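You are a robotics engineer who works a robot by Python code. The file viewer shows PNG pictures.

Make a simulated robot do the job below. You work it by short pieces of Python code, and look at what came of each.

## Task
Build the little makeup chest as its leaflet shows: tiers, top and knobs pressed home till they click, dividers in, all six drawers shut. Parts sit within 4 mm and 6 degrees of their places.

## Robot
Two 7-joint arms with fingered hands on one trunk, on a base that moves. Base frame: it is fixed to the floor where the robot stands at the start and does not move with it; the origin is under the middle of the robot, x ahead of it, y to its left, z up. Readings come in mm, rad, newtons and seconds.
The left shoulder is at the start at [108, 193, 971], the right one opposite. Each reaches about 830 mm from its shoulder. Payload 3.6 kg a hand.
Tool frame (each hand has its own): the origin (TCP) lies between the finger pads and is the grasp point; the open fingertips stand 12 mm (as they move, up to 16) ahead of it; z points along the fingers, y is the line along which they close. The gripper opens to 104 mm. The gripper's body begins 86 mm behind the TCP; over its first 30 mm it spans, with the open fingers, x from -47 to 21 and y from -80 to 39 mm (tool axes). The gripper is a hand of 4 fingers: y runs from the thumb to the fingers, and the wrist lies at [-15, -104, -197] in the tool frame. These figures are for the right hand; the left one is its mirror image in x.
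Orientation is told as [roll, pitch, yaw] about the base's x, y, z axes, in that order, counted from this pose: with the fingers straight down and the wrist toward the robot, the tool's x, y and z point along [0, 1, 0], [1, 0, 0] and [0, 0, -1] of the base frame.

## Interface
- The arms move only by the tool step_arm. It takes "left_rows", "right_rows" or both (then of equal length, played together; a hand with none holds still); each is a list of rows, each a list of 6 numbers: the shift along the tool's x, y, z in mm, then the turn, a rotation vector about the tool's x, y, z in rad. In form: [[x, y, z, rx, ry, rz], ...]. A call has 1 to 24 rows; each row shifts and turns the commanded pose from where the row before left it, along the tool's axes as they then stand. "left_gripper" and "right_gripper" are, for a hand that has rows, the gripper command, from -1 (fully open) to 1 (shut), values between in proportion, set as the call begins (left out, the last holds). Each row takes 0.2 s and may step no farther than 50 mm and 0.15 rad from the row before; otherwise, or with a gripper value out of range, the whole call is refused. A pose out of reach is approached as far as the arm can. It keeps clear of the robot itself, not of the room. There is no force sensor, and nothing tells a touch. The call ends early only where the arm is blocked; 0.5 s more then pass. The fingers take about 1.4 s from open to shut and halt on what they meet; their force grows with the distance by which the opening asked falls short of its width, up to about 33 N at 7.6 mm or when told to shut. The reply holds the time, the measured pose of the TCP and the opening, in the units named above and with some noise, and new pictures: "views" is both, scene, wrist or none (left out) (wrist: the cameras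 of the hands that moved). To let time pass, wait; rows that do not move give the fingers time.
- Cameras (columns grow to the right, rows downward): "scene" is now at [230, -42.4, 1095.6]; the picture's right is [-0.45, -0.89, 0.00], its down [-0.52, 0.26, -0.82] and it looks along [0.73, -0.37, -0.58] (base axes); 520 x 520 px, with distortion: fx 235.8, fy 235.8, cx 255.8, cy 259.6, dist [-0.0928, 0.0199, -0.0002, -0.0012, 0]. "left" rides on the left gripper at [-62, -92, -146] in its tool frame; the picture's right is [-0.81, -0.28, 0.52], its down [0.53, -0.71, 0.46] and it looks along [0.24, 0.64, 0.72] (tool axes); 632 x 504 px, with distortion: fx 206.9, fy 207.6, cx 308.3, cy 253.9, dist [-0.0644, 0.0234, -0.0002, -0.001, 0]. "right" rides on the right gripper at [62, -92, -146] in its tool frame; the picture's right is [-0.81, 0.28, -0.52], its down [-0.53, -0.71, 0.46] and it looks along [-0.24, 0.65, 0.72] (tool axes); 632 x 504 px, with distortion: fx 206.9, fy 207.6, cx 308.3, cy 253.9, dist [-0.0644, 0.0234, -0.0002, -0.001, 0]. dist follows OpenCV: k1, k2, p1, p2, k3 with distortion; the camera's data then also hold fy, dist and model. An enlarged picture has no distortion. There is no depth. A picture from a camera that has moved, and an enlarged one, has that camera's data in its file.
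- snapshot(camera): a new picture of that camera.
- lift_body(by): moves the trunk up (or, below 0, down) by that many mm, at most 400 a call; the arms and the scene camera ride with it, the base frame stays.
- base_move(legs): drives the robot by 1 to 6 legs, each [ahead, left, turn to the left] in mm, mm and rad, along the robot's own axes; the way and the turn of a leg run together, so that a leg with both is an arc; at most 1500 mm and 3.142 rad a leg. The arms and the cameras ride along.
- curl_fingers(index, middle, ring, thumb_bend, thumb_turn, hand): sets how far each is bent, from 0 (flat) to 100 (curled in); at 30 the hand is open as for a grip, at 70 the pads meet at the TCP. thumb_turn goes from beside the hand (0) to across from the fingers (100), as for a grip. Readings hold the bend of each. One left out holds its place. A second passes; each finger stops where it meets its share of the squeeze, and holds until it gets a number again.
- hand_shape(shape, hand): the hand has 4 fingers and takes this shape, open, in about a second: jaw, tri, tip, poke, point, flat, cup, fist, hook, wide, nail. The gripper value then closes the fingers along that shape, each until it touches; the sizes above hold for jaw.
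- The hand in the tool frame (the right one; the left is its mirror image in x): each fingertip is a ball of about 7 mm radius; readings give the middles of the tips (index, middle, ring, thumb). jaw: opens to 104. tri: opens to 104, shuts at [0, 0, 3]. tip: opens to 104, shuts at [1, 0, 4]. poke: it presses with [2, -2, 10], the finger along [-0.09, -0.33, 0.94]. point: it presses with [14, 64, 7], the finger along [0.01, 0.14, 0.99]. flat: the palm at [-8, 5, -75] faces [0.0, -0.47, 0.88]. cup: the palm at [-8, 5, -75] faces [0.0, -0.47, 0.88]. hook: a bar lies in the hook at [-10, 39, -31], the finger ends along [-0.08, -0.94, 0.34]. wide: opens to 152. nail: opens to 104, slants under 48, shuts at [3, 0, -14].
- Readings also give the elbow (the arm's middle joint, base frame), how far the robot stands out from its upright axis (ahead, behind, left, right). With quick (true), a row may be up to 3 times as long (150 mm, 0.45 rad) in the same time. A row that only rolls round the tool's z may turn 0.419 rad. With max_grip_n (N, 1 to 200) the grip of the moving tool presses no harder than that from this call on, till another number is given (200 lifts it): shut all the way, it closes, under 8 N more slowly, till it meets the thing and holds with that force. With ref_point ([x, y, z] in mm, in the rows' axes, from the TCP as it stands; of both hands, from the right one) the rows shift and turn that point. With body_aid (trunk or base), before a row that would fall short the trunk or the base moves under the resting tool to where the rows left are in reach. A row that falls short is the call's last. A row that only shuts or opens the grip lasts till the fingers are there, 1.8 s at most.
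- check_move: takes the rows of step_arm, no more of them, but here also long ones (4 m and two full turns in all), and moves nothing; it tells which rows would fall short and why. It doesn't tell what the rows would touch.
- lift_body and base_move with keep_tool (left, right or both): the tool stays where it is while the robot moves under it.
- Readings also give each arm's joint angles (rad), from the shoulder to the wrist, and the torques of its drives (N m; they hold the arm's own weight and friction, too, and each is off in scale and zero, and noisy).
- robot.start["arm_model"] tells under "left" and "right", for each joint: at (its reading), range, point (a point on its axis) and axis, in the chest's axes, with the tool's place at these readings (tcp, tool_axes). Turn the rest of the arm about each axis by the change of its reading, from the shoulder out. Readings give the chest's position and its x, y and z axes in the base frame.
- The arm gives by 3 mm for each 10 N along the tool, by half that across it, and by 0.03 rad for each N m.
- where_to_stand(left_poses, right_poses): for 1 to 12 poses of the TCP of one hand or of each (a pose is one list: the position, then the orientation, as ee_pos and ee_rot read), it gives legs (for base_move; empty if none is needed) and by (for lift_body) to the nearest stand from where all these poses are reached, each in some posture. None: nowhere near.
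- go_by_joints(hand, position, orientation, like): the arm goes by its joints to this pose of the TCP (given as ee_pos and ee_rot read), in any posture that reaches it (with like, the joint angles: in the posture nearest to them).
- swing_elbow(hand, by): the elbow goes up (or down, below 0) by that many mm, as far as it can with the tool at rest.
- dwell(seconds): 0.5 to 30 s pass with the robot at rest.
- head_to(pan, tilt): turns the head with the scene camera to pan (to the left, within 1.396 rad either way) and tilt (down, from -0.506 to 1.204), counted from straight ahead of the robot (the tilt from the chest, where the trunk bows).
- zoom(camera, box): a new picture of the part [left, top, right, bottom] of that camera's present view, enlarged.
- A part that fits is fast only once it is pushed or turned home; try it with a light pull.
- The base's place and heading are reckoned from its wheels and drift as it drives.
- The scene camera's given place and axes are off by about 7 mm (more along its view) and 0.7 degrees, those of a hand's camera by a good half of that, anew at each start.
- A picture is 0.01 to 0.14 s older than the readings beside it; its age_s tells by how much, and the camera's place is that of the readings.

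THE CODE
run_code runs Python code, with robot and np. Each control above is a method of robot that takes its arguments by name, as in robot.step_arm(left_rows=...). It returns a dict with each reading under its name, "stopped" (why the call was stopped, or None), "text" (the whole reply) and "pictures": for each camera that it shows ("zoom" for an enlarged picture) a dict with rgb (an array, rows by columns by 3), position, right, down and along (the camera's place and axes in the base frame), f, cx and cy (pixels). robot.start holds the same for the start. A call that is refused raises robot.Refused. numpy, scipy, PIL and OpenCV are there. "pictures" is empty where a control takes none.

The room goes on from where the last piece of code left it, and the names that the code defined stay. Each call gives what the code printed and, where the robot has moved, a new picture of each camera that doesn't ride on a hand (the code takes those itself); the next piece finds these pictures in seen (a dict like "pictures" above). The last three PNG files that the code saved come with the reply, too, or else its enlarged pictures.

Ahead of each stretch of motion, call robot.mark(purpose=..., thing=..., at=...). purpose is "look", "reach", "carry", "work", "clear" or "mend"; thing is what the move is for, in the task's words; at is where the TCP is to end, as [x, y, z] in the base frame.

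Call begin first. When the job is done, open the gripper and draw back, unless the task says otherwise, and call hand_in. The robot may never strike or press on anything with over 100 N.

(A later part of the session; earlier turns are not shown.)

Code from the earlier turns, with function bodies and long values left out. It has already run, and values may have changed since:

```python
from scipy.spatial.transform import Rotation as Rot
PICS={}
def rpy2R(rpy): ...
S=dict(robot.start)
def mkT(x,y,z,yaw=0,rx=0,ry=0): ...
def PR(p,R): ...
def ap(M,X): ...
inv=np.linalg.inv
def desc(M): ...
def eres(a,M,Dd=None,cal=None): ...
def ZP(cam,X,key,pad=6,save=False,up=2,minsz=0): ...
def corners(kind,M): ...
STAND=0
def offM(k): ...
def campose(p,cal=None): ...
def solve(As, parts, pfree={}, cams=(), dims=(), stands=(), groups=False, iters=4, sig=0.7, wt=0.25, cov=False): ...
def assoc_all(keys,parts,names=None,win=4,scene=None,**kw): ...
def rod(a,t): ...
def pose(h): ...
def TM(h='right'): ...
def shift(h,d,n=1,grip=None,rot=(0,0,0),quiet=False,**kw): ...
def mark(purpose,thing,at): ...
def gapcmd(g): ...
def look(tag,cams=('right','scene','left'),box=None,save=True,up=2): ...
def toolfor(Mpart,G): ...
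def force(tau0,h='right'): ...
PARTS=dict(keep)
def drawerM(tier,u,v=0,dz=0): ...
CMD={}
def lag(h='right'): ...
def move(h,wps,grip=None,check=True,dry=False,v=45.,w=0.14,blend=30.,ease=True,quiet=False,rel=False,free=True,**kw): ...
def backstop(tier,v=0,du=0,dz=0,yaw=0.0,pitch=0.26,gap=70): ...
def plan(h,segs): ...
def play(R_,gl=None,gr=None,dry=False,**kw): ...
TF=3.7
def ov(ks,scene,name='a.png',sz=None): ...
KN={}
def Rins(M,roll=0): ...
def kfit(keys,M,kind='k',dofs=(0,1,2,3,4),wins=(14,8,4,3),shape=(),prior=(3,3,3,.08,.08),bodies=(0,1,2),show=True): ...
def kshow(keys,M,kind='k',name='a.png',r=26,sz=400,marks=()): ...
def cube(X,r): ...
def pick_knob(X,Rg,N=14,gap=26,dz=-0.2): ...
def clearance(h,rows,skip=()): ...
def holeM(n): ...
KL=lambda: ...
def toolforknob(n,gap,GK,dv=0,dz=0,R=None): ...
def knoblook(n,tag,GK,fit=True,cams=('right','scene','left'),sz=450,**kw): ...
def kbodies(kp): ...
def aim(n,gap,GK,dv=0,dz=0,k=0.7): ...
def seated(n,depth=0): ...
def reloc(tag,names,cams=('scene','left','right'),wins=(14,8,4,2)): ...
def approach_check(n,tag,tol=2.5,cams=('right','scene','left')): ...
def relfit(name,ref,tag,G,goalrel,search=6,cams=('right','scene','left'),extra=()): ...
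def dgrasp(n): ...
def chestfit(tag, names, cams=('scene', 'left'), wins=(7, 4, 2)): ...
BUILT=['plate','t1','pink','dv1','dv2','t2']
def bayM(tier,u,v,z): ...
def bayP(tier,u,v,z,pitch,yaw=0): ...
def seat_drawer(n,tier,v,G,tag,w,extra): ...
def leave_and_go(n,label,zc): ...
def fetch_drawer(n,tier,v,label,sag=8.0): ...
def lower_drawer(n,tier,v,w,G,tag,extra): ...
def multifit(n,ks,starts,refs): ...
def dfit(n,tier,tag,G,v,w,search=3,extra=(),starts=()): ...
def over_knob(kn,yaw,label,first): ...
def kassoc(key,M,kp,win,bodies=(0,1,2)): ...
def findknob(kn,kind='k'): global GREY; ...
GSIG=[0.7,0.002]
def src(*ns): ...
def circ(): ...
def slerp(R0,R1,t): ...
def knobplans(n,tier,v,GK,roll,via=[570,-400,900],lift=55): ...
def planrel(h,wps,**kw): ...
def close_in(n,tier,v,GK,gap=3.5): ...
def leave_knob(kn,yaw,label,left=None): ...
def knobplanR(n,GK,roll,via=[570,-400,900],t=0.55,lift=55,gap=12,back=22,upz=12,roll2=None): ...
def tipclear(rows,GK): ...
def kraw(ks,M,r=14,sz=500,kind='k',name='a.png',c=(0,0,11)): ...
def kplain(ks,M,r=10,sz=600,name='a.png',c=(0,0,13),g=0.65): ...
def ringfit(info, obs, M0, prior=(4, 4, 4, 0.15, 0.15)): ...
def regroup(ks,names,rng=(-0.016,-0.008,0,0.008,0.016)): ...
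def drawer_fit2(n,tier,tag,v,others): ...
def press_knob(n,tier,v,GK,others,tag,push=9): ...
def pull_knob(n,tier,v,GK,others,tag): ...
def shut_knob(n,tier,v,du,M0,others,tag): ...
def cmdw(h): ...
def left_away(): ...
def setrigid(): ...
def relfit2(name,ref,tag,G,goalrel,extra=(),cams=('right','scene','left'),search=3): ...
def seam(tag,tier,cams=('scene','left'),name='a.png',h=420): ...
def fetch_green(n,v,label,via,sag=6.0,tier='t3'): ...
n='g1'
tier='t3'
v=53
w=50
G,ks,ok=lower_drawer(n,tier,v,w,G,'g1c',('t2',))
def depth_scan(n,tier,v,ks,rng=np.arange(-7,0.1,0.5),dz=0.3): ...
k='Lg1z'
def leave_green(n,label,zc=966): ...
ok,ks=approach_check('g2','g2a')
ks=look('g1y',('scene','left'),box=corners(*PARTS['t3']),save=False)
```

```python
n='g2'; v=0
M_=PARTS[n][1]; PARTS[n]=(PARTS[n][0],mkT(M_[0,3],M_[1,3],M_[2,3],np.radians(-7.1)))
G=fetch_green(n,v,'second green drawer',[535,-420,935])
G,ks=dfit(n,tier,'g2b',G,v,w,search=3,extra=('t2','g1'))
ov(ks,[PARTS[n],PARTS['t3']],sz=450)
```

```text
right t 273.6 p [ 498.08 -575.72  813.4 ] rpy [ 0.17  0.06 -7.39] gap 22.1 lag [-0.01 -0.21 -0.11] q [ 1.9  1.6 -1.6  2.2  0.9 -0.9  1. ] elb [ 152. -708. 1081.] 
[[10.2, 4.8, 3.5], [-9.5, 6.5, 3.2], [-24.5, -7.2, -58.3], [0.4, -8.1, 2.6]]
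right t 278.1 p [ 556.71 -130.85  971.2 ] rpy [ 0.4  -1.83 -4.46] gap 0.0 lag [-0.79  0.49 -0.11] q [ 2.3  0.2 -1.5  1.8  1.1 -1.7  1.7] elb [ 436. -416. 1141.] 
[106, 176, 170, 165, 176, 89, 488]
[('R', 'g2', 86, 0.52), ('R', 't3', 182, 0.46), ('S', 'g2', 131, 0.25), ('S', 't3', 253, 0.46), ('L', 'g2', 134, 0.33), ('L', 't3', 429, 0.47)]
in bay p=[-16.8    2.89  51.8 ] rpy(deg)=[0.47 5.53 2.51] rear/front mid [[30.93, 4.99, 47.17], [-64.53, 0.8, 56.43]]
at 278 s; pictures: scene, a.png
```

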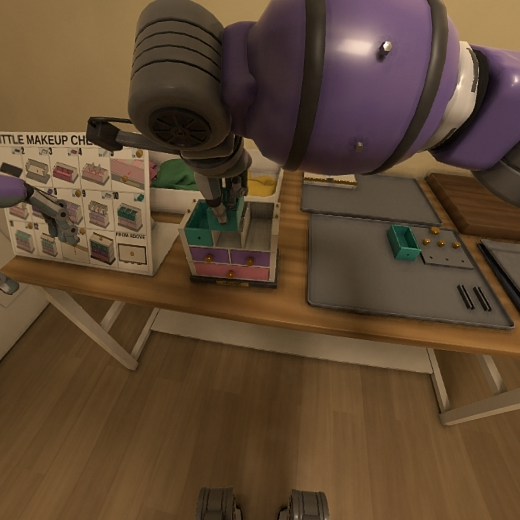

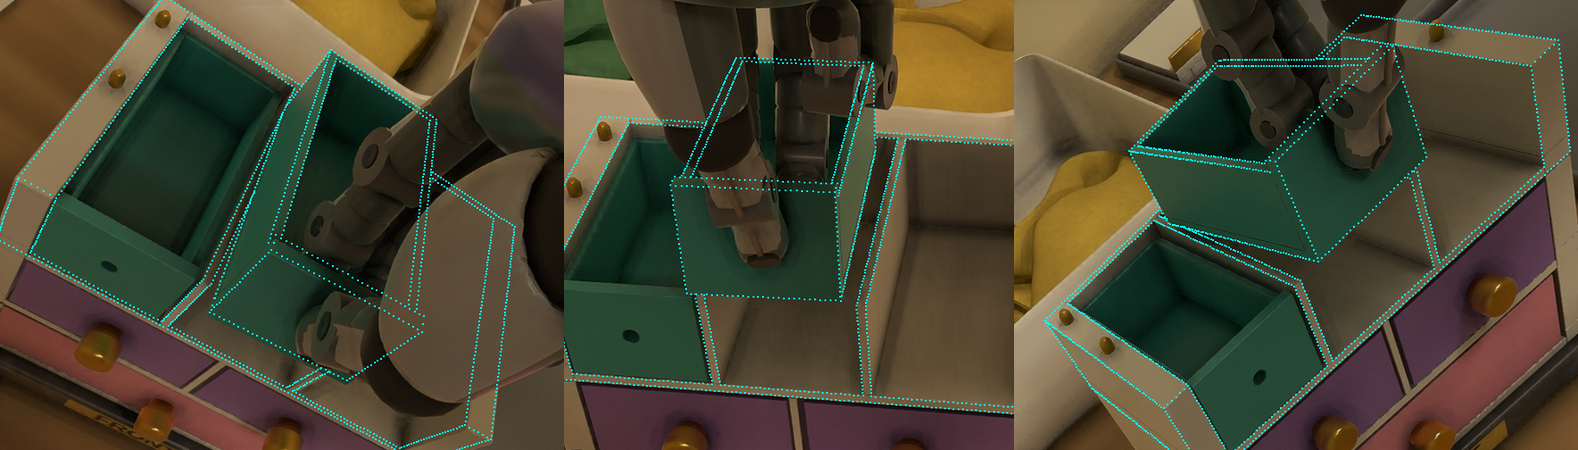

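```python
def lower_green(n,v,G,tag,extra,tier='t3',w=50):
    move('right',[toolfor(bayP(tier,-12,v,48.8,4),G)],v=5,w=0.03,rel=True)
    G,ks=dfit(n,tier,tag+'a',G,v,w,search=2,extra=extra)
    move('right',[toolfor(bayP(tier,-12,v,47,4),G),toolfor(bayP(tier,-12,v,38,4),G)],v=5,w=0.03,rel=True,blend=0.5,free=False)
    G,ks=dfit(n,tier,tag+'b',G,v,w,search=4,extra=extra)
    e=ap(inv(bayM(tier,0,v,0))@PARTS[n][1],[[48,w/2,0],[48,-w/2,0],[0,w/2,0],[0,-w/2,0]]); ok=e[:,2].max()<41.5; print('entered',ok,e[:,2])
    if ok:
        mark('work','green drawer',toolfor(bayP(tier,-1.3,v,TF,0),G)[0])
        move('right',[toolfor(bayP(tier,-9,v,TF+2.0,1.5),G),toolfor(bayP(tier,-0.6,v,TF+0.8,0.8),G)],v=8,w=0.03,rel=True,blend=2,free=False)
        PARTS[n]=(PARTS[n][0],drawerM(tier,-1.5,v)); ks=look(tag+'c',box=corners(*PARTS[tier]),save=False); regroup([k for k in ks if k[0]!='S'],[tier,'t2'],rng=(-0.012,-0.004,0.004,0.012)); depth_scan(n,tier,v,ks)
    return G,ks,ok
G,ks,ok=lower_green(n,v,G,'g2c',('t2','g1'))
ov(ks,[PARTS[n]],sz=420)
```

```text
right t 279.2 p [ 561.27 -133.23  968.6 ] rpy [ 0.11 -3.38 -7.27] gap 0.0 lag [-0.04 -0.59  1.03] q [ 2.3  0.2 -1.5  1.8  1.1 -1.7  1.7] elb [ 434. -413. 1142.] 
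[128, 129, 144, 154, 170, 520, 122]
[('R', 'g2', 91, 0.22), ('R', 't3', 271, 0.26), ('S', 'g2', 131, 0.24), ('S', 't3', 214, 0.57), ('L', 'g2', 132, 0.32), ('L', 't3', 441, 0.33)]
in bay p=[-11.62  -4.52  49.28] rpy(deg)=[-0.43  4.69 -3.97] rear/front mid [[36.1, -7.83, 45.35], [-59.35, -1.21, 53.21]]
right t 280.7 p [ 560.78 -132.72  956.5 ] rpy [ 0.17 -4.3  -2.92] gap 0.0 lag [ 0.2  -1.33  0.75] q [ 2.3  0.2 -1.5  1.8  1.  -1.7  1.7] elb [ 436. -420. 1136.] 
[364, 366, 217, 205, 147, 102, 156]
[('R', 'g2', 54, 0.31), ('R', 't3', 259, 0.34), ('S', 'g2', 125, 0.42), ('S', 't3', 232, 0.58), ('L', 'g2', 100, 0.33), ('L', 't3', 402, 0.49)]
in bay p=[-13.15   0.07  38.59] rpy(deg)=[-0.2   3.82  1.11] rear/front mid [[34.73, 1.0, 35.39], [-61.04, -0.86, 41.78]]
entered True [35.3  35.47 38.5  38.67]
right t 282.4 p [ 569.67 -133.67  919.1 ] rpy [ 0.52 -7.05 -3.95] gap 0.0 lag [-1.85 -2.22 -0.2 ] q [ 2.3  0.2 -1.6  1.9  0.9 -1.6  1.7] elb [ 441. -418. 1118.] 
Rg2cc score [266, 151, 120, 97] corr [-0.1  -0.28  1.61] [ 2.21  2.08 -0.54]
Lg2cc score [318, 187, 179, 166] corr [ 0.38  0.67 -0.13] [ 4.3  -2.93 -2.61]
depth -1.5 [76, 60, 68, 77, 67, 65, 67, 73, 76, 77, 83, 89, 69, 65, 72]
at 282 s; pictures: scene, a.png
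```

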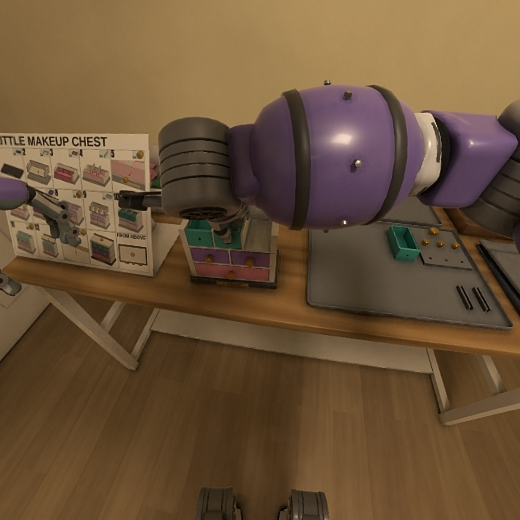

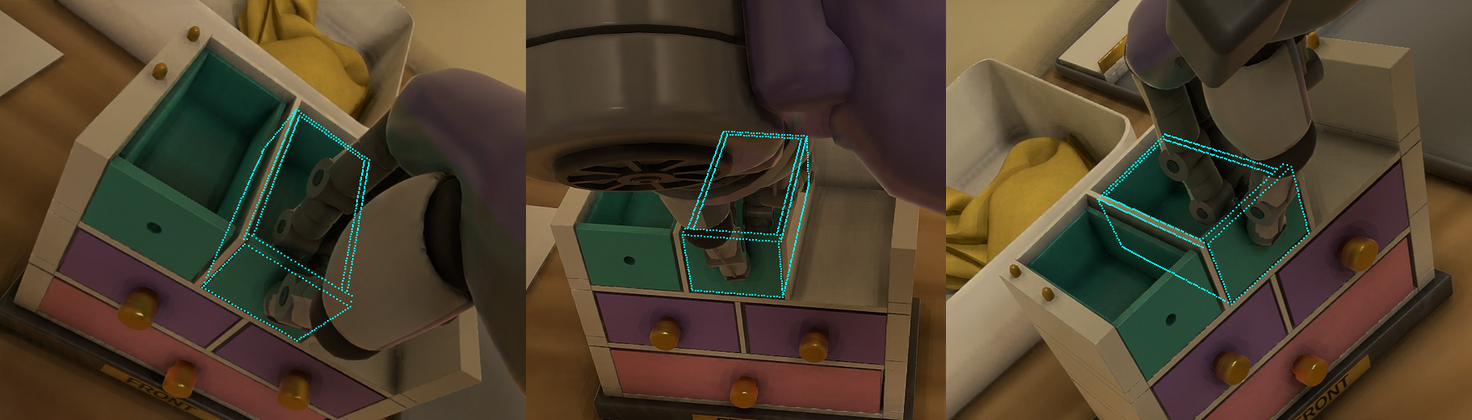

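```python
BUILT.append('g2')
leave_green('g3','third green drawer')
ok,ks=approach_check('g3','g3a'); print(ok); ov(ks,[PARTS['g3']],sz=300,name='b.png')
ks=chestfit('g2y',['t3','t2','t1']); regroup(ks[1:],['t3','t2'],rng=(-0.012,-0.004,0.004,0.012)); depth_scan('g2','t3',0,ks,dz=0); print(desc(PARTS['t3'][1]))
ov(ks,[PARTS['g2'],PARTS['t3']],sz=420)
```

```text
right t 286.8 p [ 648.45 -543.56  846.  ] rpy [ 0.   -0.23 -7.1 ] gap 22.6 lag [-1.69 -1.22  0.15] q [ 2.1  1.2 -1.6  1.7  1.1 -1.   0.9] elb [ 284. -668. 1071.] 
g3 p=[ 695.47 -549.34  785.79] rpy(deg)=[ 0.    0.   -7.26] 465 0.59 0.75 [('Rg3a', 97, 1.32), ('Sg3a', 166, 0.6), ('Lg3a', 202, 0.37)]
True
chest p=[ 616.1  -135.2   799.95] rpy(deg)=[ 0.    0.   -4.19] med 0.39
Lg2y score [499, 330, 277, 232] corr [ 0.6  -0.86  0.81] [ 0.91 -3.76 -2.32]
depth -1.5 [175, 187, 206, 210, 199, 210, 205, 191, 183, 192, 220, 250, 230, 219, 234]
p=[ 616.1  -135.2   887.95] rpy(deg)=[ 0.    0.   -4.19]
at 287 s; pictures: scene, b.png, a.png
```

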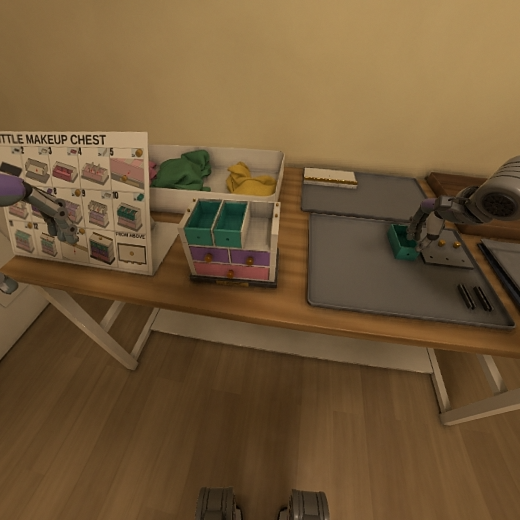

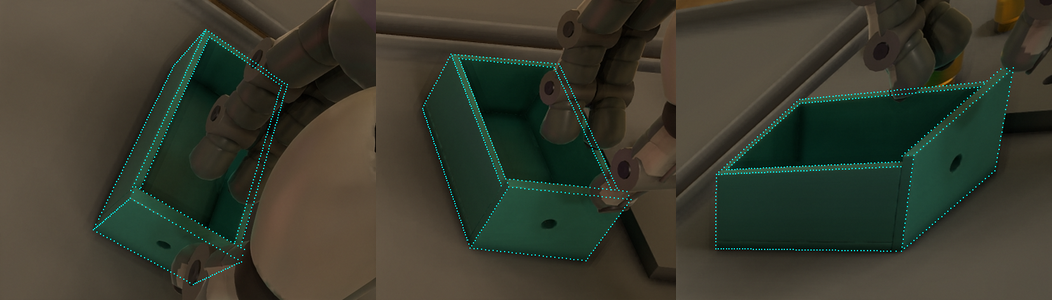

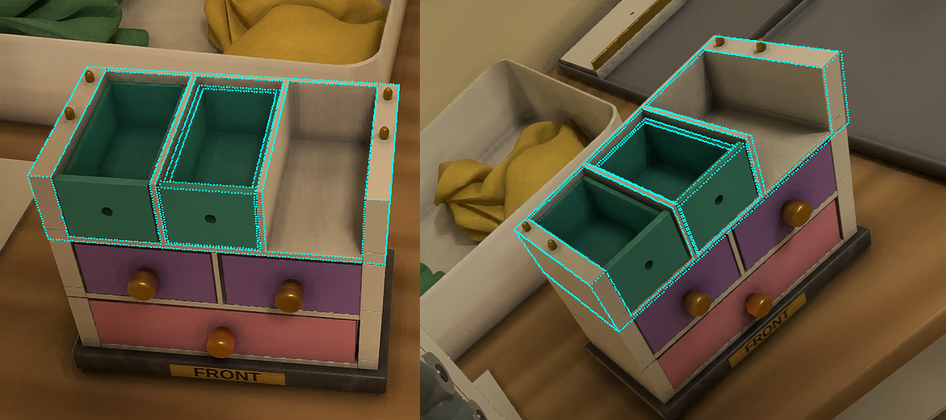

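```python
n='g3'; v=-53
G=fetch_green(n,v,'third green drawer',[600,-410,940])
G,ks=dfit(n,tier,'g3b',G,v,w,search=3,extra=('t2','g1','g2'))
ov(ks,[PARTS[n],PARTS['t3']],sz=450)
```

```text
right t 288.0 p [ 651.57 -542.31  814.2 ] rpy [-0.06  0.17 -7.1 ] gap 22.6 lag [-0.19  0.02  0.39] q [ 2.   1.1 -1.6  1.7  1.  -0.9  0.9] elb [ 292. -661. 1066.] 
[[8.3, 5.4, 4.4], [-7.9, 5.8, 2.6], [-25.1, -7.1, -60.8], [-0.4, -8.5, 1.5]]
right t 292.6 p [ 558.94 -182.5   971.8 ] rpy [-0.   -1.72 -4.41] gap 0.2 lag [ 1.42  0.05 -0.61] q [ 2.3  0.3 -1.5  1.9  1.1 -1.7  1.6] elb [ 426. -467. 1150.] 
[249, 200, 249, 243, 464, 130, 286]
[('R', 'g3', 66, 0.25), ('R', 't3', 275, 0.31), ('S', 'g3', 119, 0.4), ('S', 't3', 312, 0.29), ('L', 'g3', 139, 0.26), ('L', 't3', 347, 0.33)]
in bay p=[-13.59   0.61  50.53] rpy(deg)=[0.31 7.57 1.77] rear/front mid [[33.97, 2.08, 44.21], [-61.15, -0.85, 56.85]]
at 293 s; pictures: scene, a.png
```

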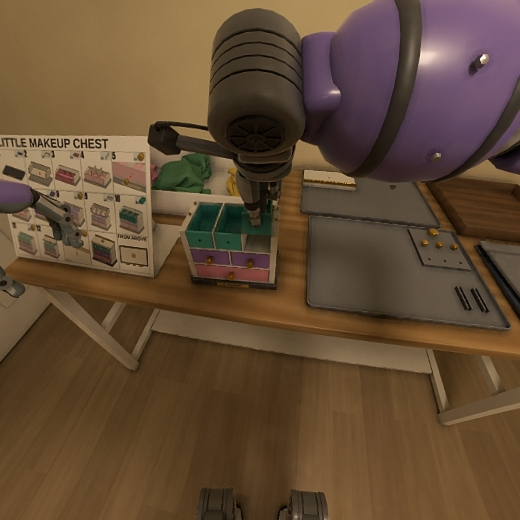

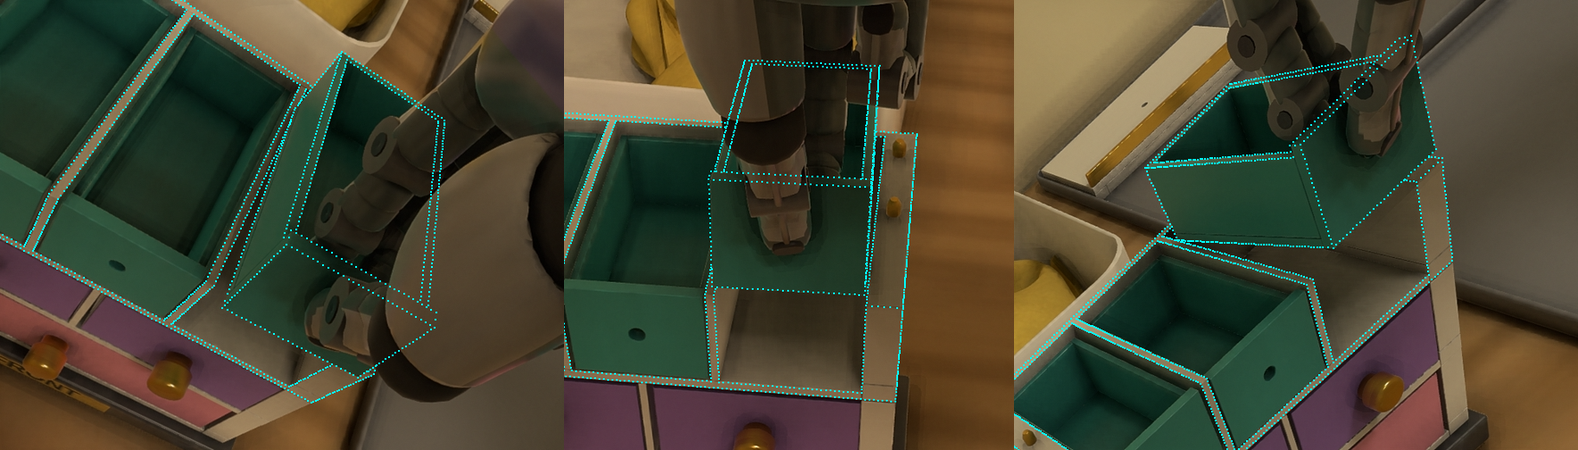

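```python
G,ks,ok=lower_green(n,v,G,'g3c',('t2','g1','g2'))
ov(ks,[PARTS[n]],sz=420)
```

```text
right t 293.7 p [ 557.74 -182.58  968.1 ] rpy [-0.17 -5.67 -6.01] gap 0.2 lag [ 0.36 -0.57 -0.01] q [ 2.3  0.3 -1.6  2.   1.  -1.7  1.7] elb [ 430. -463. 1148.] 
[487, 488, 484, 195, 486, 148, 486]
[('R', 'g3', 74, 0.28), ('R', 't3', 282, 0.3), ('S', 'g3', 108, 0.3), ('S', 't3', 286, 0.39), ('L', 'g3', 134, 0.32), ('L', 't3', 342, 0.29)]
in bay p=[-11.75  -0.08  49.11] rpy(deg)=[0.1  3.84 0.27] rear/front mid [[36.14, 0.14, 45.9], [-59.64, -0.3, 52.32]]
right t 294.8 p [ 557.24 -182.47  957.9 ] rpy [-0.17 -5.61 -5.9 ] gap 0.2 lag [ 0.03 -0.8   0.78] q [ 2.3  0.3 -1.6  2.   1.  -1.7  1.7] elb [ 428. -464. 1144.] 
[399, 404, 142, 120, 236, 190, 170]
[('R', 'g3', 38, 0.22), ('R', 't3', 210, 0.88), ('S', 'g3', 104, 0.21), ('S', 't3', 238, 0.39), ('L', 'g3', 105, 0.37), ('L', 't3', 322, 0.29)]
in bay p=[-12.97  -0.04  38.5 ] rpy(deg)=[0.11 3.89 0.42] rear/front mid [[34.92, 0.31, 35.24], [-60.86, -0.39, 41.76]]
entered True [35.29 35.19 38.55 38.45]
right t 296.6 p [ 567.34 -182.64  922.6 ] rpy [-0.46 -8.31 -6.41] gap 0.2 lag [-0.43 -0.46  1.87] q [ 2.3  0.3 -1.7  2.   0.9 -1.7  1.8] elb [ 433. -460. 1123.] 
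Rg3cc score [434, 263, 217, 168] corr [0.7  0.16 0.17] [-0.39  2.03 -0.15]
Lg3cc score [401, 279, 223, 195] corr [ 0.06 -0.75  0.78] [ 1.31 -2.62 -2.17]
depth -6.0 [44, 55, 72, 69, 56, 54, 54, 46, 49, 61, 66, 62, 57, 59, 57]
at 297 s; pictures: scene, a.png
```

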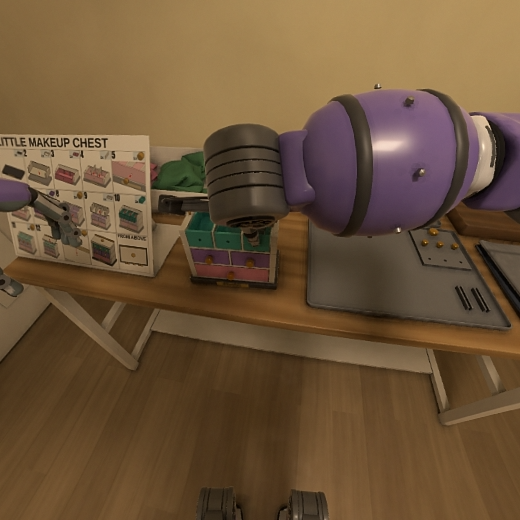

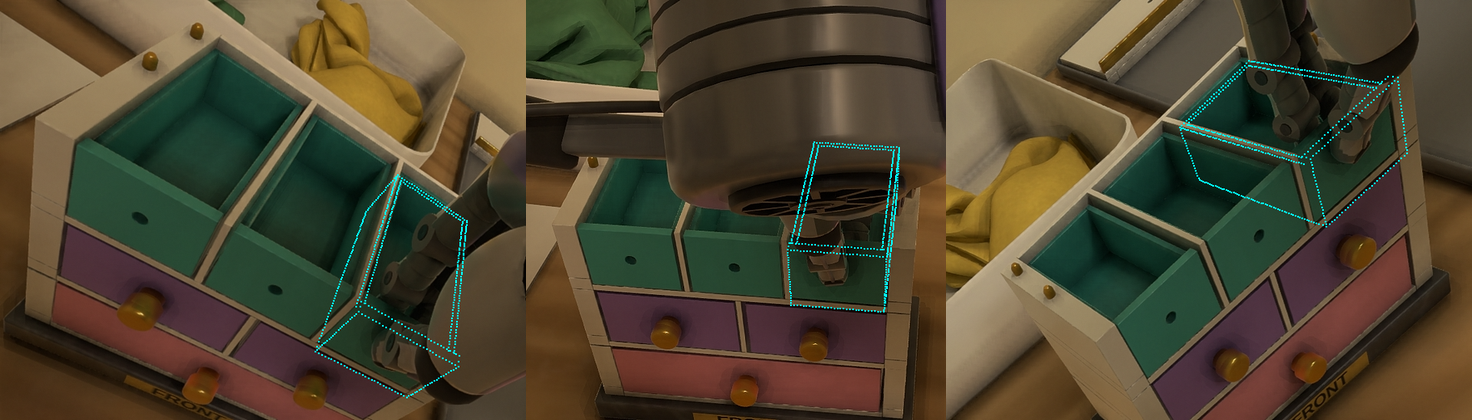

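```python
PARTS[n]=(PARTS[n][0],drawerM(tier,-2,v)); BUILT.append('g3')
p,R=pose('right'); zc=968; mark('clear','green drawer',[p[0],p[1],zc])
shift('right',[0,0,0],n=1,grip=gapcmd(24),quiet=True)
p,R=pose('right'); g=KN['k4']; Rg=rpy2R([0,0,0.6]); mark('reach','knob for the right green drawer',g)
move('right',[([p[0]-2,p[1],zc+4],R),([600,-320,zc-5],slerp(R,Rg,0.45)),(g+[-10,25,72],Rg),(g+[0,0,38],Rg)],blend=18)
X=findknob('k4')
ks=chestfit('g3y',['t3','t2','t1']); regroup(ks[1:],['t3','t2'],rng=(-0.012,-0.004,0.004,0.012))
for m,vv in (('g1',53),('g2',0),('g3',-53)): depth_scan(m,'t3',vv,ks,dz=0,rng=np.arange(-5,0.1,0.5))
ov(ks,[PARTS[m] for m in ('g1','g2','g3')],sz=420)
```

```text
right t 301.3 p [ 703.   -618.09  846.5 ] rpy [ 0.06  0.11 34.04] gap 26.1 lag [ 0.48 -2.03  0.92] q [ 2.   0.9 -1.4  0.8  1.9 -1.1 -0.8] elb [ 340. -625. 1057.] 
knob fit [('Rkk4', 102, 0, 0.57)] dx [0.86 3.01 0.  ] [0. 0.]
knob fit [('Skk4', 104, 0, 0.62)] dx [-0.15  2.47  0.  ] [0. 0.]
[array([ 0.86, -3.01,  0.  ]), array([-0.15, -2.47,  0.  ])]
chest p=[ 616.18 -135.18  799.95] rpy(deg)=[ 0.    0.   -4.19] med 0.38
Lg3y score [486, 324, 279, 236] corr [ 0.65 -0.89  0.78] [ 0.76 -3.9  -2.09]
depth -1.5 [113, 128, 129, 124, 120, 133, 151, 161, 118, 109, 124]
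depth -1.5 [199, 205, 203, 187, 183, 193, 224, 252, 225, 214, 227]
depth -1.5 [170, 167, 164, 158, 161, 172, 194, 200, 155, 155, 170]
at 301 s; pictures: scene, b.png, a.png
```

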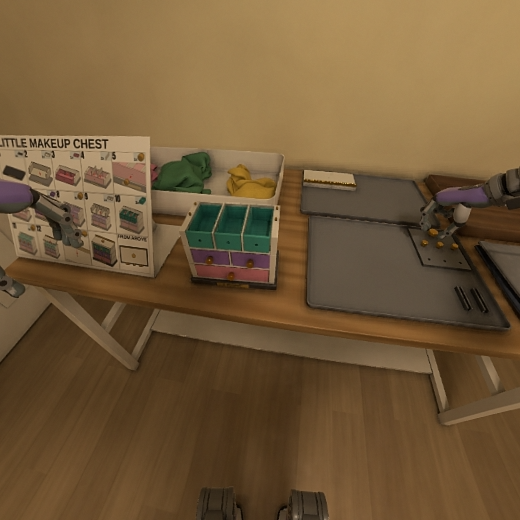

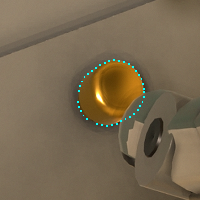

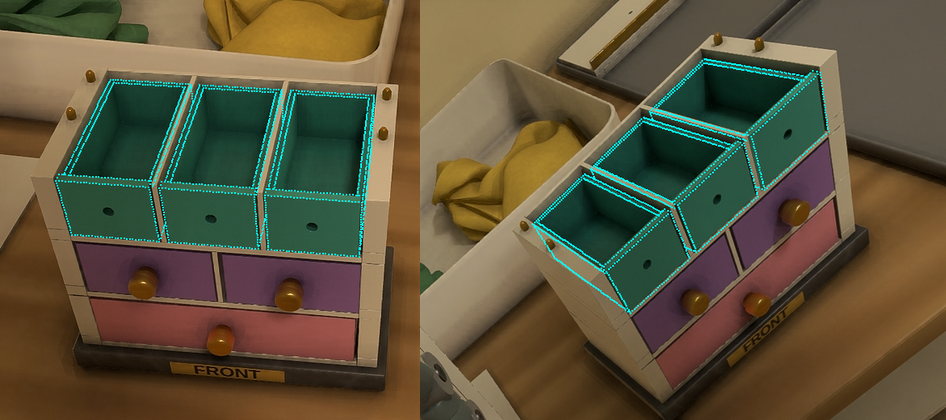

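```python
X=KN['k4']+[0.4,-2.7,0]
GK=pick_knob(X,Rg); print(circ(),desc(GK))
c=circ()[0]; GK0=GK.copy(); GK0[:3,3]=[c[0]-1.5,c[1],0.8]
ks=look('k4g',cams=('right','scene'),box=cube(X,22),save=False); kshow(ks,TM()@GK,sz=250)
n='g3'; tier='t3'; v=-53
def tipclear(rows,GK,tier='t3'):
    M=offM(STAND)@CMD['right']; out=[]
    for x in rows:
        M=M@PR(x[:3],Rot.from_rotvec(x[3:]).as_matrix()); out.append(ap(inv(PARTS[tier][1])@M@GK,[0,0,KL()]))
    return np.round(out[-8:]).tolist()
pb,Rb=backstop(tier,v,du=7)
rl=plan('left',[([([495,-45,1030],rpy2R([0,0.1,-0.2])),(pb+[0,0,75],Rb),(pb,Rb)],dict(v=40,w=0.14,blend=25))]); clearance('left',rl)
for roll in (0.7,0.9):
    rr=knobplanR(n,GK0,roll,via=[585,-400,915],upz=8); print(roll,tipclear(rr,GK0)); clearance('right',rr); play({'right':rr,'left':list(rl)},dry=True)
```

```text
right t 302.6 p [ 703.55 -614.8   805.4 ] rpy [ 0.11 -0.06 34.73] gap 26.1 lag [ 0.31  0.34 -0.46] q [ 1.9  0.9 -1.4  0.8  2.  -1.  -0.9] elb [ 346. -615. 1043.] 
[[9.1, 6.0, 4.3], [-9.2, 11.0, 3.5], [-25.1, -6.6, -56.2], [0.4, -12.1, 3.2]] 5.9
(array([-2.28,  0.33]), np.float64(12.71621644100899)) p=[-1.95 -2.26 -1.88] rpy(deg)=[ -0.06   0.11 124.73]
left clearance (mm,row,pt) {'t3': (18, 11, 10), 'g3': (27, 11, 10), 'g2': (35, 11, 8)}
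0.7 [[5.0, -268.0, 15.0], [-11.0, -234.0, 19.0], [-27.0, -199.0, 22.0], [-43.0, -164.0, 24.0], [-59.0, -129.0, 27.0], [-75.0, -93.0, 30.0], [-70.0, -65.0, 26.0], [-62.0, -53.0, 23.0]]
right clearance (mm,row,pt) {}
17 rows every row is in reach
0.9 [[5.0, -267.0, 15.0], [-11.0, -233.0, 19.0], [-27.0, -198.0, 22.0], [-43.0, -164.0, 24.0], [-59.0, -129.0, 27.0], [-75.0, -93.0, 29.0], [-70.0, -65.0, 26.0], [-62.0, -53.0, 23.0]]
right clearance (mm,row,pt) {}
17 rows every row is in reach
at 304 s; pictures: scene, a.png
```

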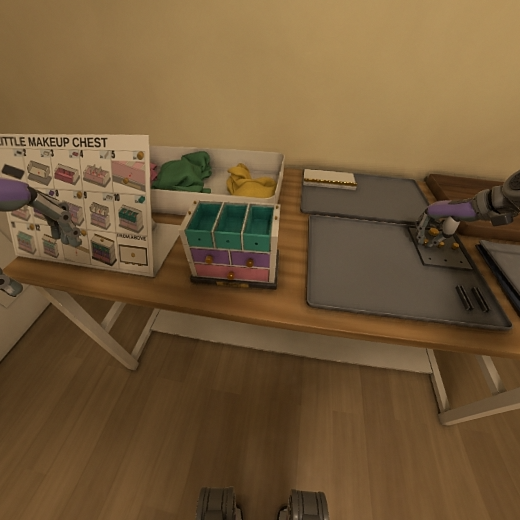

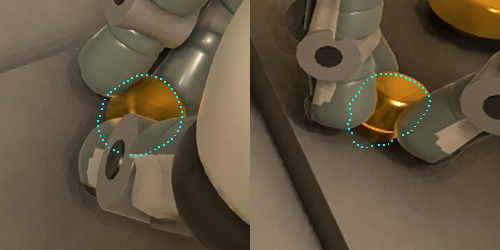

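```python
def drawer_fit3(n,tier,tag,v,others,free=True):
    Cn=np.vstack([corners(*PARTS[n]),corners(*PARTS[tier])]); ks=look(tag,('right','scene','left'),box=np.vstack([Cn+[0,0,8],Cn-[0,0,30]]),save=False)
    regroup([k for k in ks if k[0]!='S'],[n,tier]+list(others),rng=(-0.012,-0.004,0.004,0.012)); old=list(GSIG); GSIG[1]=0.004
    for win in (3,2.5,2):
        As=assoc_all(ks,PARTS,names=[n,tier]+list(others),win=win)
        o=solve(As,PARTS,{n:[0,1,5]} if free else {},groups=True,iters=2,sig=max(.7,win/3))
    GSIG[:]=old
    print(n,'rel',desc(inv(drawerM(tier,0,v))@PARTS[n][1]),'med %.2f inl %.2f n %d'%(o['med'],o['inl'],o['n'])); return ks
OTH=lambda n:tuple(m for m in ('t2','p1','p2','g1','g2','g3') if m!=n)
rr=knobplanR(n,GK0,0.7,via=[585,-400,915],upz=8)
mark('carry','knob for the right green drawer',toolforknob(n,-4,GK0,R=Rins(holeM(n),0.7))[0])
play({'right':rr,'left':list(rl)},gl=gapcmd(70)); GK=GK0
print(circ(), S['right_finger_gap'])
ks=drawer_fit3(n,tier,'g3k0',v,OTH(n)); ov(ks,[PARTS[n],PARTS[tier]],sz=380,name='b.png')
GK,ks=knoblook(n,'g3k1',GK); GK,ks=knoblook(n,'g3k1',GK,wins=(6,4,3),prior=(2,2,2,.04,.04))
```

```text
right t 307.7 p [ 531.65 -181.63  906.2 ] rpy [-90.01 -40.05  85.66] gap 4.8 lag [ 0.12 -1.2  -0.91] q [ 1.3  0.6 -1.6  2.1 -1.3 -1.2  0.8] elb [ 312. -536.  876.] 
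left t 307.7 p [ 633.22 -196.25  931.6 ] rpy [-0.17 14.9  -4.18] gap 71.5 lag [-1.23  1.03 -0.44] q [ 2.1  0.3 -1.3  1.5  1.1 -1.6  1. ] elb [ 420.   68. 1076.] 
(array([-3.81,  1.02]), np.float64(12.053607508160075)) 4.8
Rg3k0 score [424, 310, 228, 152] corr [0.72 1.2  0.99] [-1.66  4.05 -1.31]
Lg3k0 score [263, 194, 119, 87] corr [-0.96  0.23 -0.43] [-0.89 -1.96 -1.46]
g3 rel p=[-1.81  0.17  0.  ] rpy(deg)=[ 0.    0.   -1.02] med 0.31 inl 0.86 n 2524
knob fit [('Rg3k1', 9, 0, 0.73), ('Sg3k1', 20, 0, 0.63), ('Lg3k1', 73, 28, 0.47)] dx [-0.25  0.69 -0.38] [ 5.6 -6.2]
tip in hole frame [-11.89  -2.81  -3.14] axis yaw,pitch [ 4.57 -7.28] | GK p [-4.91 -0.1   0.47] axis [ 0.14 -0.03  0.99]
knob fit [('Rg3k1', 14, 0, 1.03), ('Sg3k1', 22, 0, 1.23), ('Lg3k1', 74, 29, 0.5)] dx [ 0.13  0.08 -0.03] [ 0.3 -0.5]
tip in hole frame [-11.91  -2.81  -3.13] axis yaw,pitch [ 4.74 -7.84] | GK p [-5.1  -0.02  0.47] axis [ 0.15 -0.04  0.99]
at 308 s; pictures: scene, b.png, a.png
```

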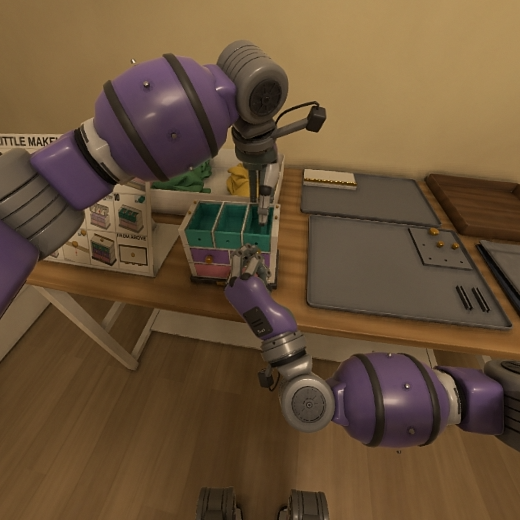

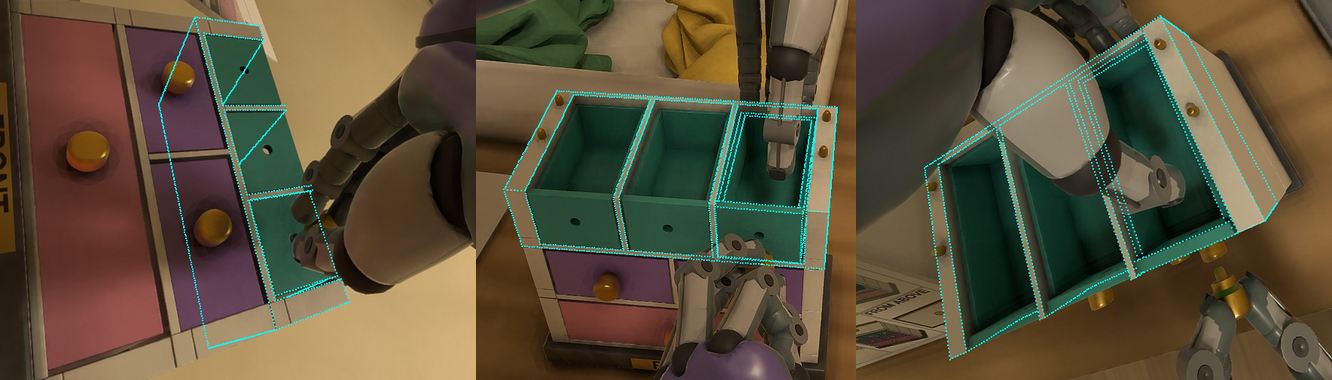

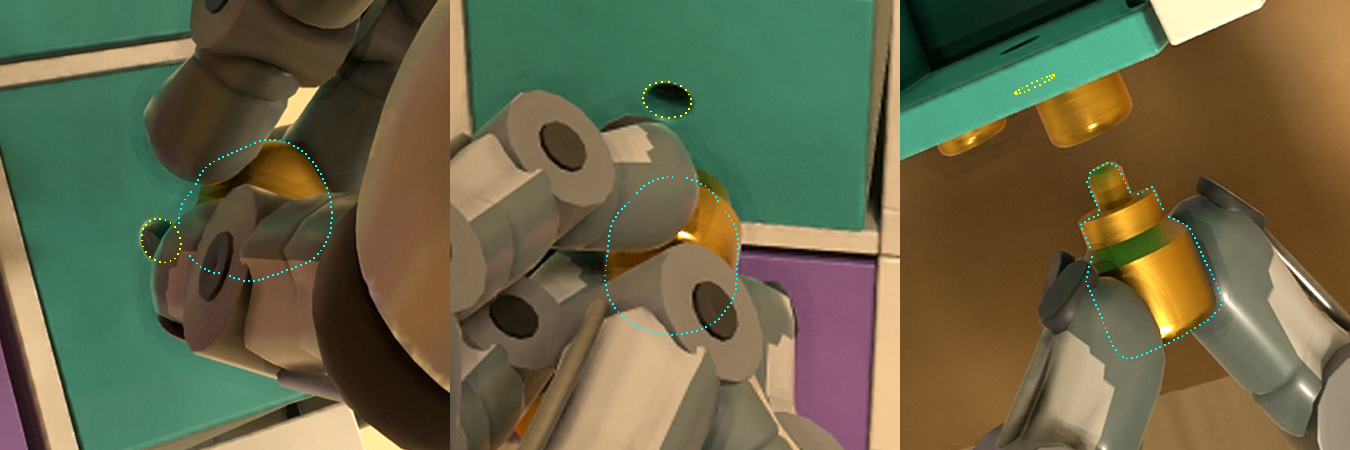

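```python
M=TM()@GK; info=kplain(ks,M,r=12,sz=600,c=(0,0,11),g=0.6)
```

```text
Rg3k1 cam dir in knob frame [-0.66 -0.09 -0.75] world [-0.83 -0.08 -0.55]
Sg3k1 cam dir in knob frame [ 0.57  0.19 -0.8 ] world [-0.71 -0.03  0.7 ]
Lg3k1 cam dir in knob frame [0.8  0.59 0.04] world [ 0.16 -0.37  0.92]
at 308 s; pictures: a.png
```

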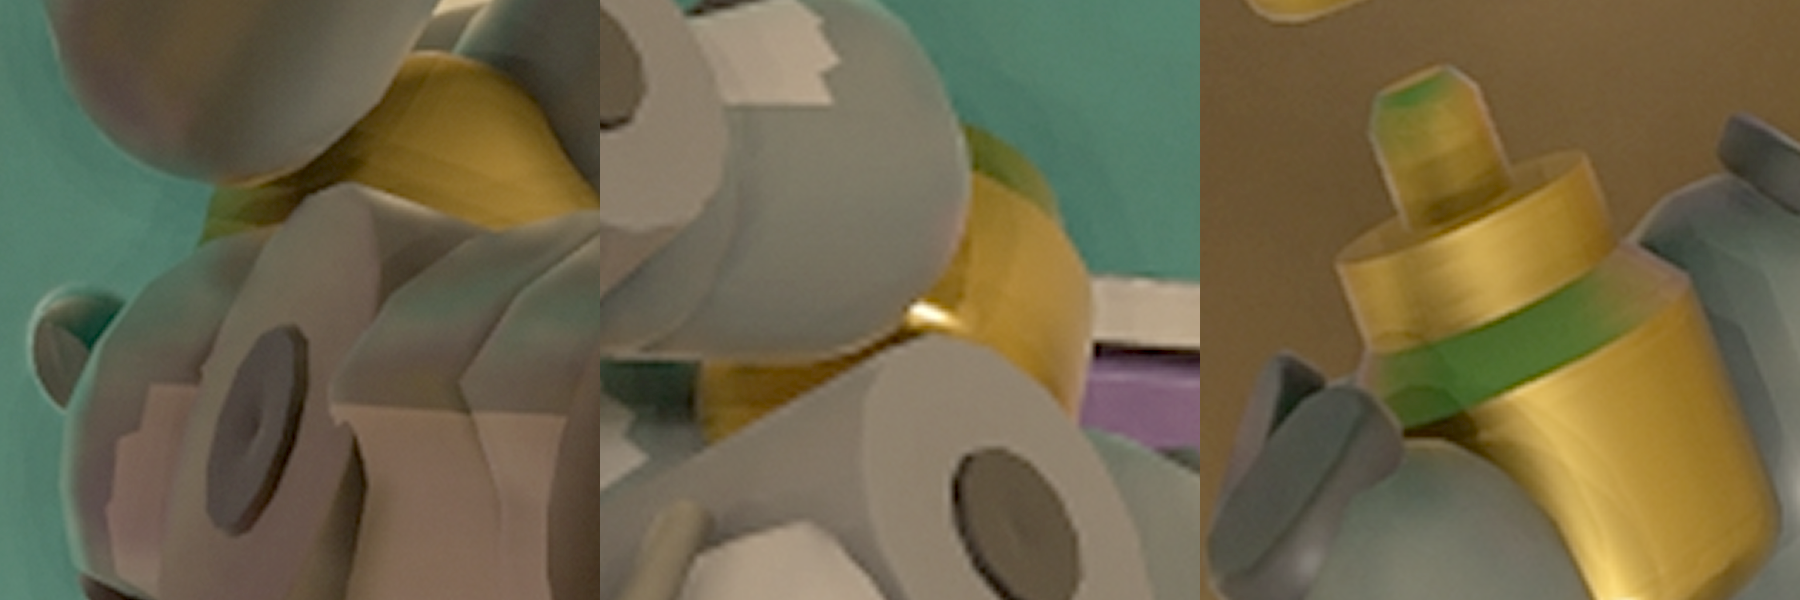

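```python
L=14.2; Rn=5.35; Rb_=7.45
obs=[(2,(213,80),0,L+5.0),(2,(261,207),0,L),(2,(267,228),Rn,L),(2,(300,315),Rn,10.9),(2,(350,372),Rb_,8.7),(2,(488,275),Rb_,8.7),(2,(580,525),Rb_,1.2),
     (1,(370,125),Rn,L),(1,(425,158),Rn,L),(1,(453,195),Rn,L),(1,(375,172),Rb_,8.7),(1,(435,203),Rb_,8.7),(1,(475,250),Rb_,8.7),(1,(490,320),Rb_,8.7),
     (0,(440,52),Rb_,1.2),(0,(500,75),Rb_,1.2)]
Mk=ringfit(info,obs,M); H=holeM(n)
print('tip',ap(inv(H)@Mk,[0,0,KL()]),'collar',ap(inv(H)@Mk,[0,0,L]),'axis',np.degrees((inv(H)@Mk)[1:3,2]),desc(inv(TM())@Mk))
kraw(ks,Mk)
```

```text
[-2.  -2.2  0.2  0.1  1.9 -0.5 -1.4  0.8 -0.9 -0.3 -0.4 -1.  -0.2 -0.1  0.5  1.5 -0.6  0.9  0.2  0.1  0.  -0.3  0.2]
tip [-11.54  -3.64  -1.52] collar [-16.11  -3.87  -1.06] axis [ 2.89 -5.83] p=[-5.97  0.42  0.72] rpy(deg)=[  3.51  -5.1  124.5 ]
at 308 s; pictures: a.png
```

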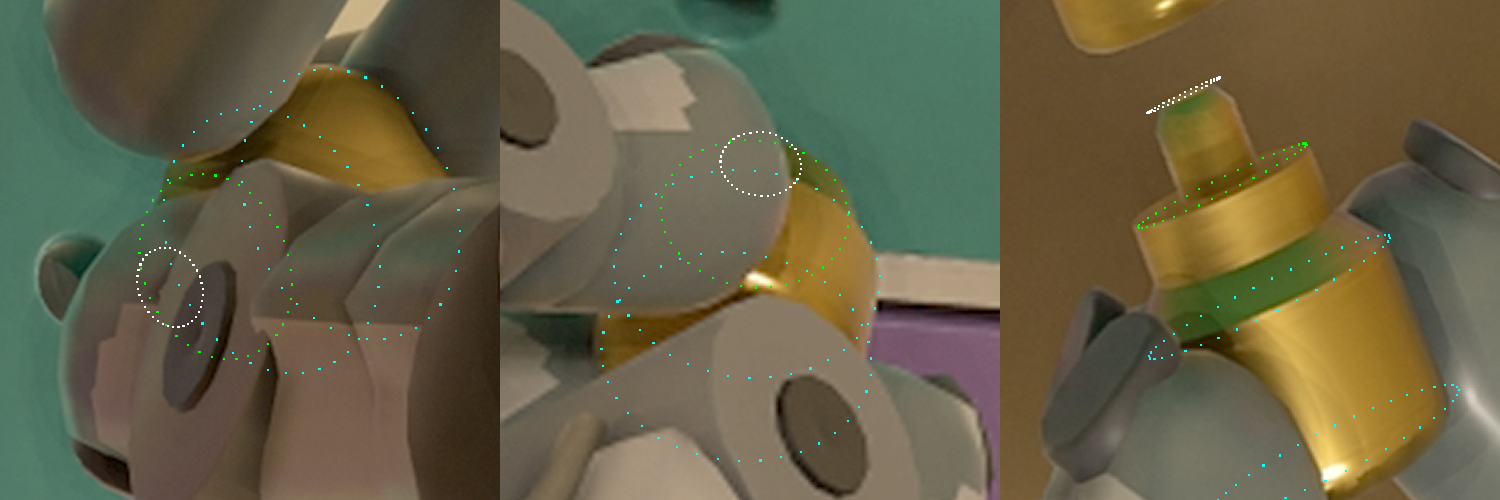

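```python
def tweak(Mk,H,pitch=None,dv=0,dz=0):
    Mr=inv(H)@Mk; c=ap(Mr,[0,0,L]); ax=Mr[:3,2]
    if pitch is not None: Mr=PR(c,rod([0,1,0],np.arcsin(ax[2])-np.radians(pitch)))@PR(-c,np.eye(3))@Mr
    return H@mkT(0,dv,dz)@Mr
Mk=tweak(Mk,H,pitch=-3.8,dv=0.25); print(ap(inv(H)@Mk,[0,0,KL()]),np.degrees((inv(H)@Mk)[1:3,2]))
GK=inv(TM())@Mk
def camM(k): cp,cR=campose(PICS[k])[:2]; return PR(cp,cR)
KC=inv(camM('Rg3k1'))@Mk
def knobtrack(n,tag,KC,sz=450,show=True):
    # the knob rides with the right camera; the left view then trims depth and side
    M=TM()@GK; H=holeM(n); ks=look(tag,('right','scene','left'),box=np.vstack([cube(ap(M,[0,0,10]),17),cube(H[:3,3],8)]),save=False)
    M1=camM(ks[0])@KC; print('by right cam: tip',ap(inv(H)@M1,[0,0,KL()]),np.degrees((inv(H)@M1)[1:3,2]),'| by readings',ap(inv(H)@M,[0,0,KL()]))
    M2=kfit(ks[2:],M1,dofs=(0,1,2),wins=(10,6,3),prior=(.6,.6,.6,.01,.01)); print('with left view: tip',ap(inv(H)@M2,[0,0,KL()]))
    t=np.linspace(0,2*np.pi,24); kshow(ks,M2,sz=sz,marks=ap(H,np.stack([0*t,2.9*np.cos(t),2.9*np.sin(t)],1)))
    return inv(TM())@M2,ks
close_in(n,tier,v,GK)
ks=drawer_fit3(n,tier,'g3k2',v,OTH(n))
GK,ks=knobtrack(n,'g3k3',KC)
```

```text
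[-11.53  -3.39  -1.36] [ 2.89 -3.8 ]
left t 309.0 p [ 628.   -197.47  931.  ] rpy [ 0.46 14.78 -4.01] gap 72.2 lag [-0.5   0.52 -1.16] q [ 2.1  0.3 -1.3  1.5  1.1 -1.6  1. ] elb [ 420.   68. 1076.] 
right t 309.0 p [ 539.92 -177.37  906.7 ] rpy [-93.33 -39.94  86.06] gap 5.2 lag [-0.16 -0.18 -0.61] q [ 1.3  0.5 -1.6  2.1 -1.4 -1.2  0.8] elb [ 316. -526.  872.] 
Rg3k2 score [469, 332, 280, 191] corr [0.73 0.25 0.82] [ 2.68  0.59 -2.03]
Lg3k2 score [266, 184, 130, 104] corr [ 0.05 -0.52 -0.46] [ 1.73 -2.07 -0.59]
g3 rel p=[-1.82  0.24  0.  ] rpy(deg)=[ 0.    0.   -1.08] med 0.31 inl 0.86 n 2433
by right cam: tip [-4.8   0.94  0.39] [ 1.32 -1.24] | by readings [-3.9   0.89  0.  ]
knob fit [('Lg3k3', 52, 15, 0.45)] dx [-0.33  0.23  0.14] [0. 0.]
with left view: tip [-4.66  0.64  0.13]
at 309 s; pictures: scene, a.png
```

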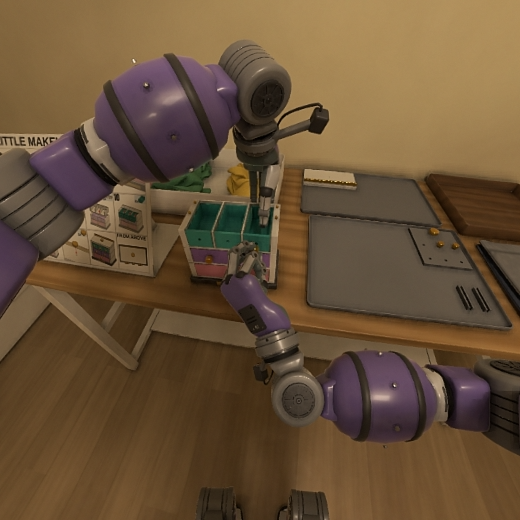

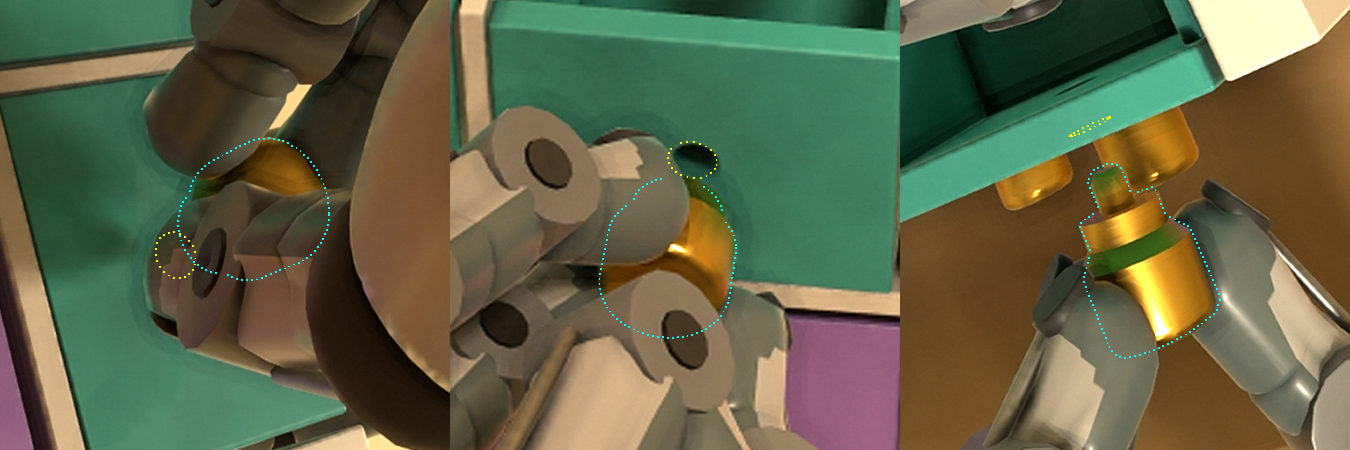

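```python
tau0=np.array(S['right_joint torques']); u=holeM(n)[:3,0]
move('right',[aim(n,2.2,GK,dv=-0.3,k=0.3),aim(n,-3,GK,dv=-0.3,k=0.3)],v=3,w=0.03,rel=True,blend=0.3,free=False)
ks=drawer_fit3(n,tier,'g3k4',v,OTH(n))
GK2,ks=knobtrack(n,'g3k5',KC); print(force(tau0))
```

```text
right t 310.5 p [ 546.02 -177.48  907.6 ] rpy [-94.02 -39.99  86.01] gap 5.3 lag [-1.65  1.25  0.52] q [ 1.3  0.5 -1.6  2.  -1.4 -1.2  0.8] elb [ 314. -523.  871.] 
Rg3k4 score [435, 288, 271, 163] corr [0.6  0.51 0.48] [2.93 0.75 0.55]
Lg3k4 score [247, 171, 143, 113] corr [ 0.15 -0.12 -0.47] [ 3.15 -2.71 -0.06]
g3 rel p=[-1.44 -0.16  0.  ] rpy(deg)=[ 0.    0.   -0.47] med 0.33 inl 0.87 n 2351
by right cam: tip [0.87 1.98 1.33] [ 0.23 -0.79] | by readings [0.99 1.83 1.19]
knob fit [('Lg3k5', 41, 11, 0.62)] dx [-0.6   1.06 -0.86] [0. 0.]
with left view: tip [0.01 0.8  1.05]
[4.33 0.82 1.13]
at 310 s; pictures: scene, a.png
```

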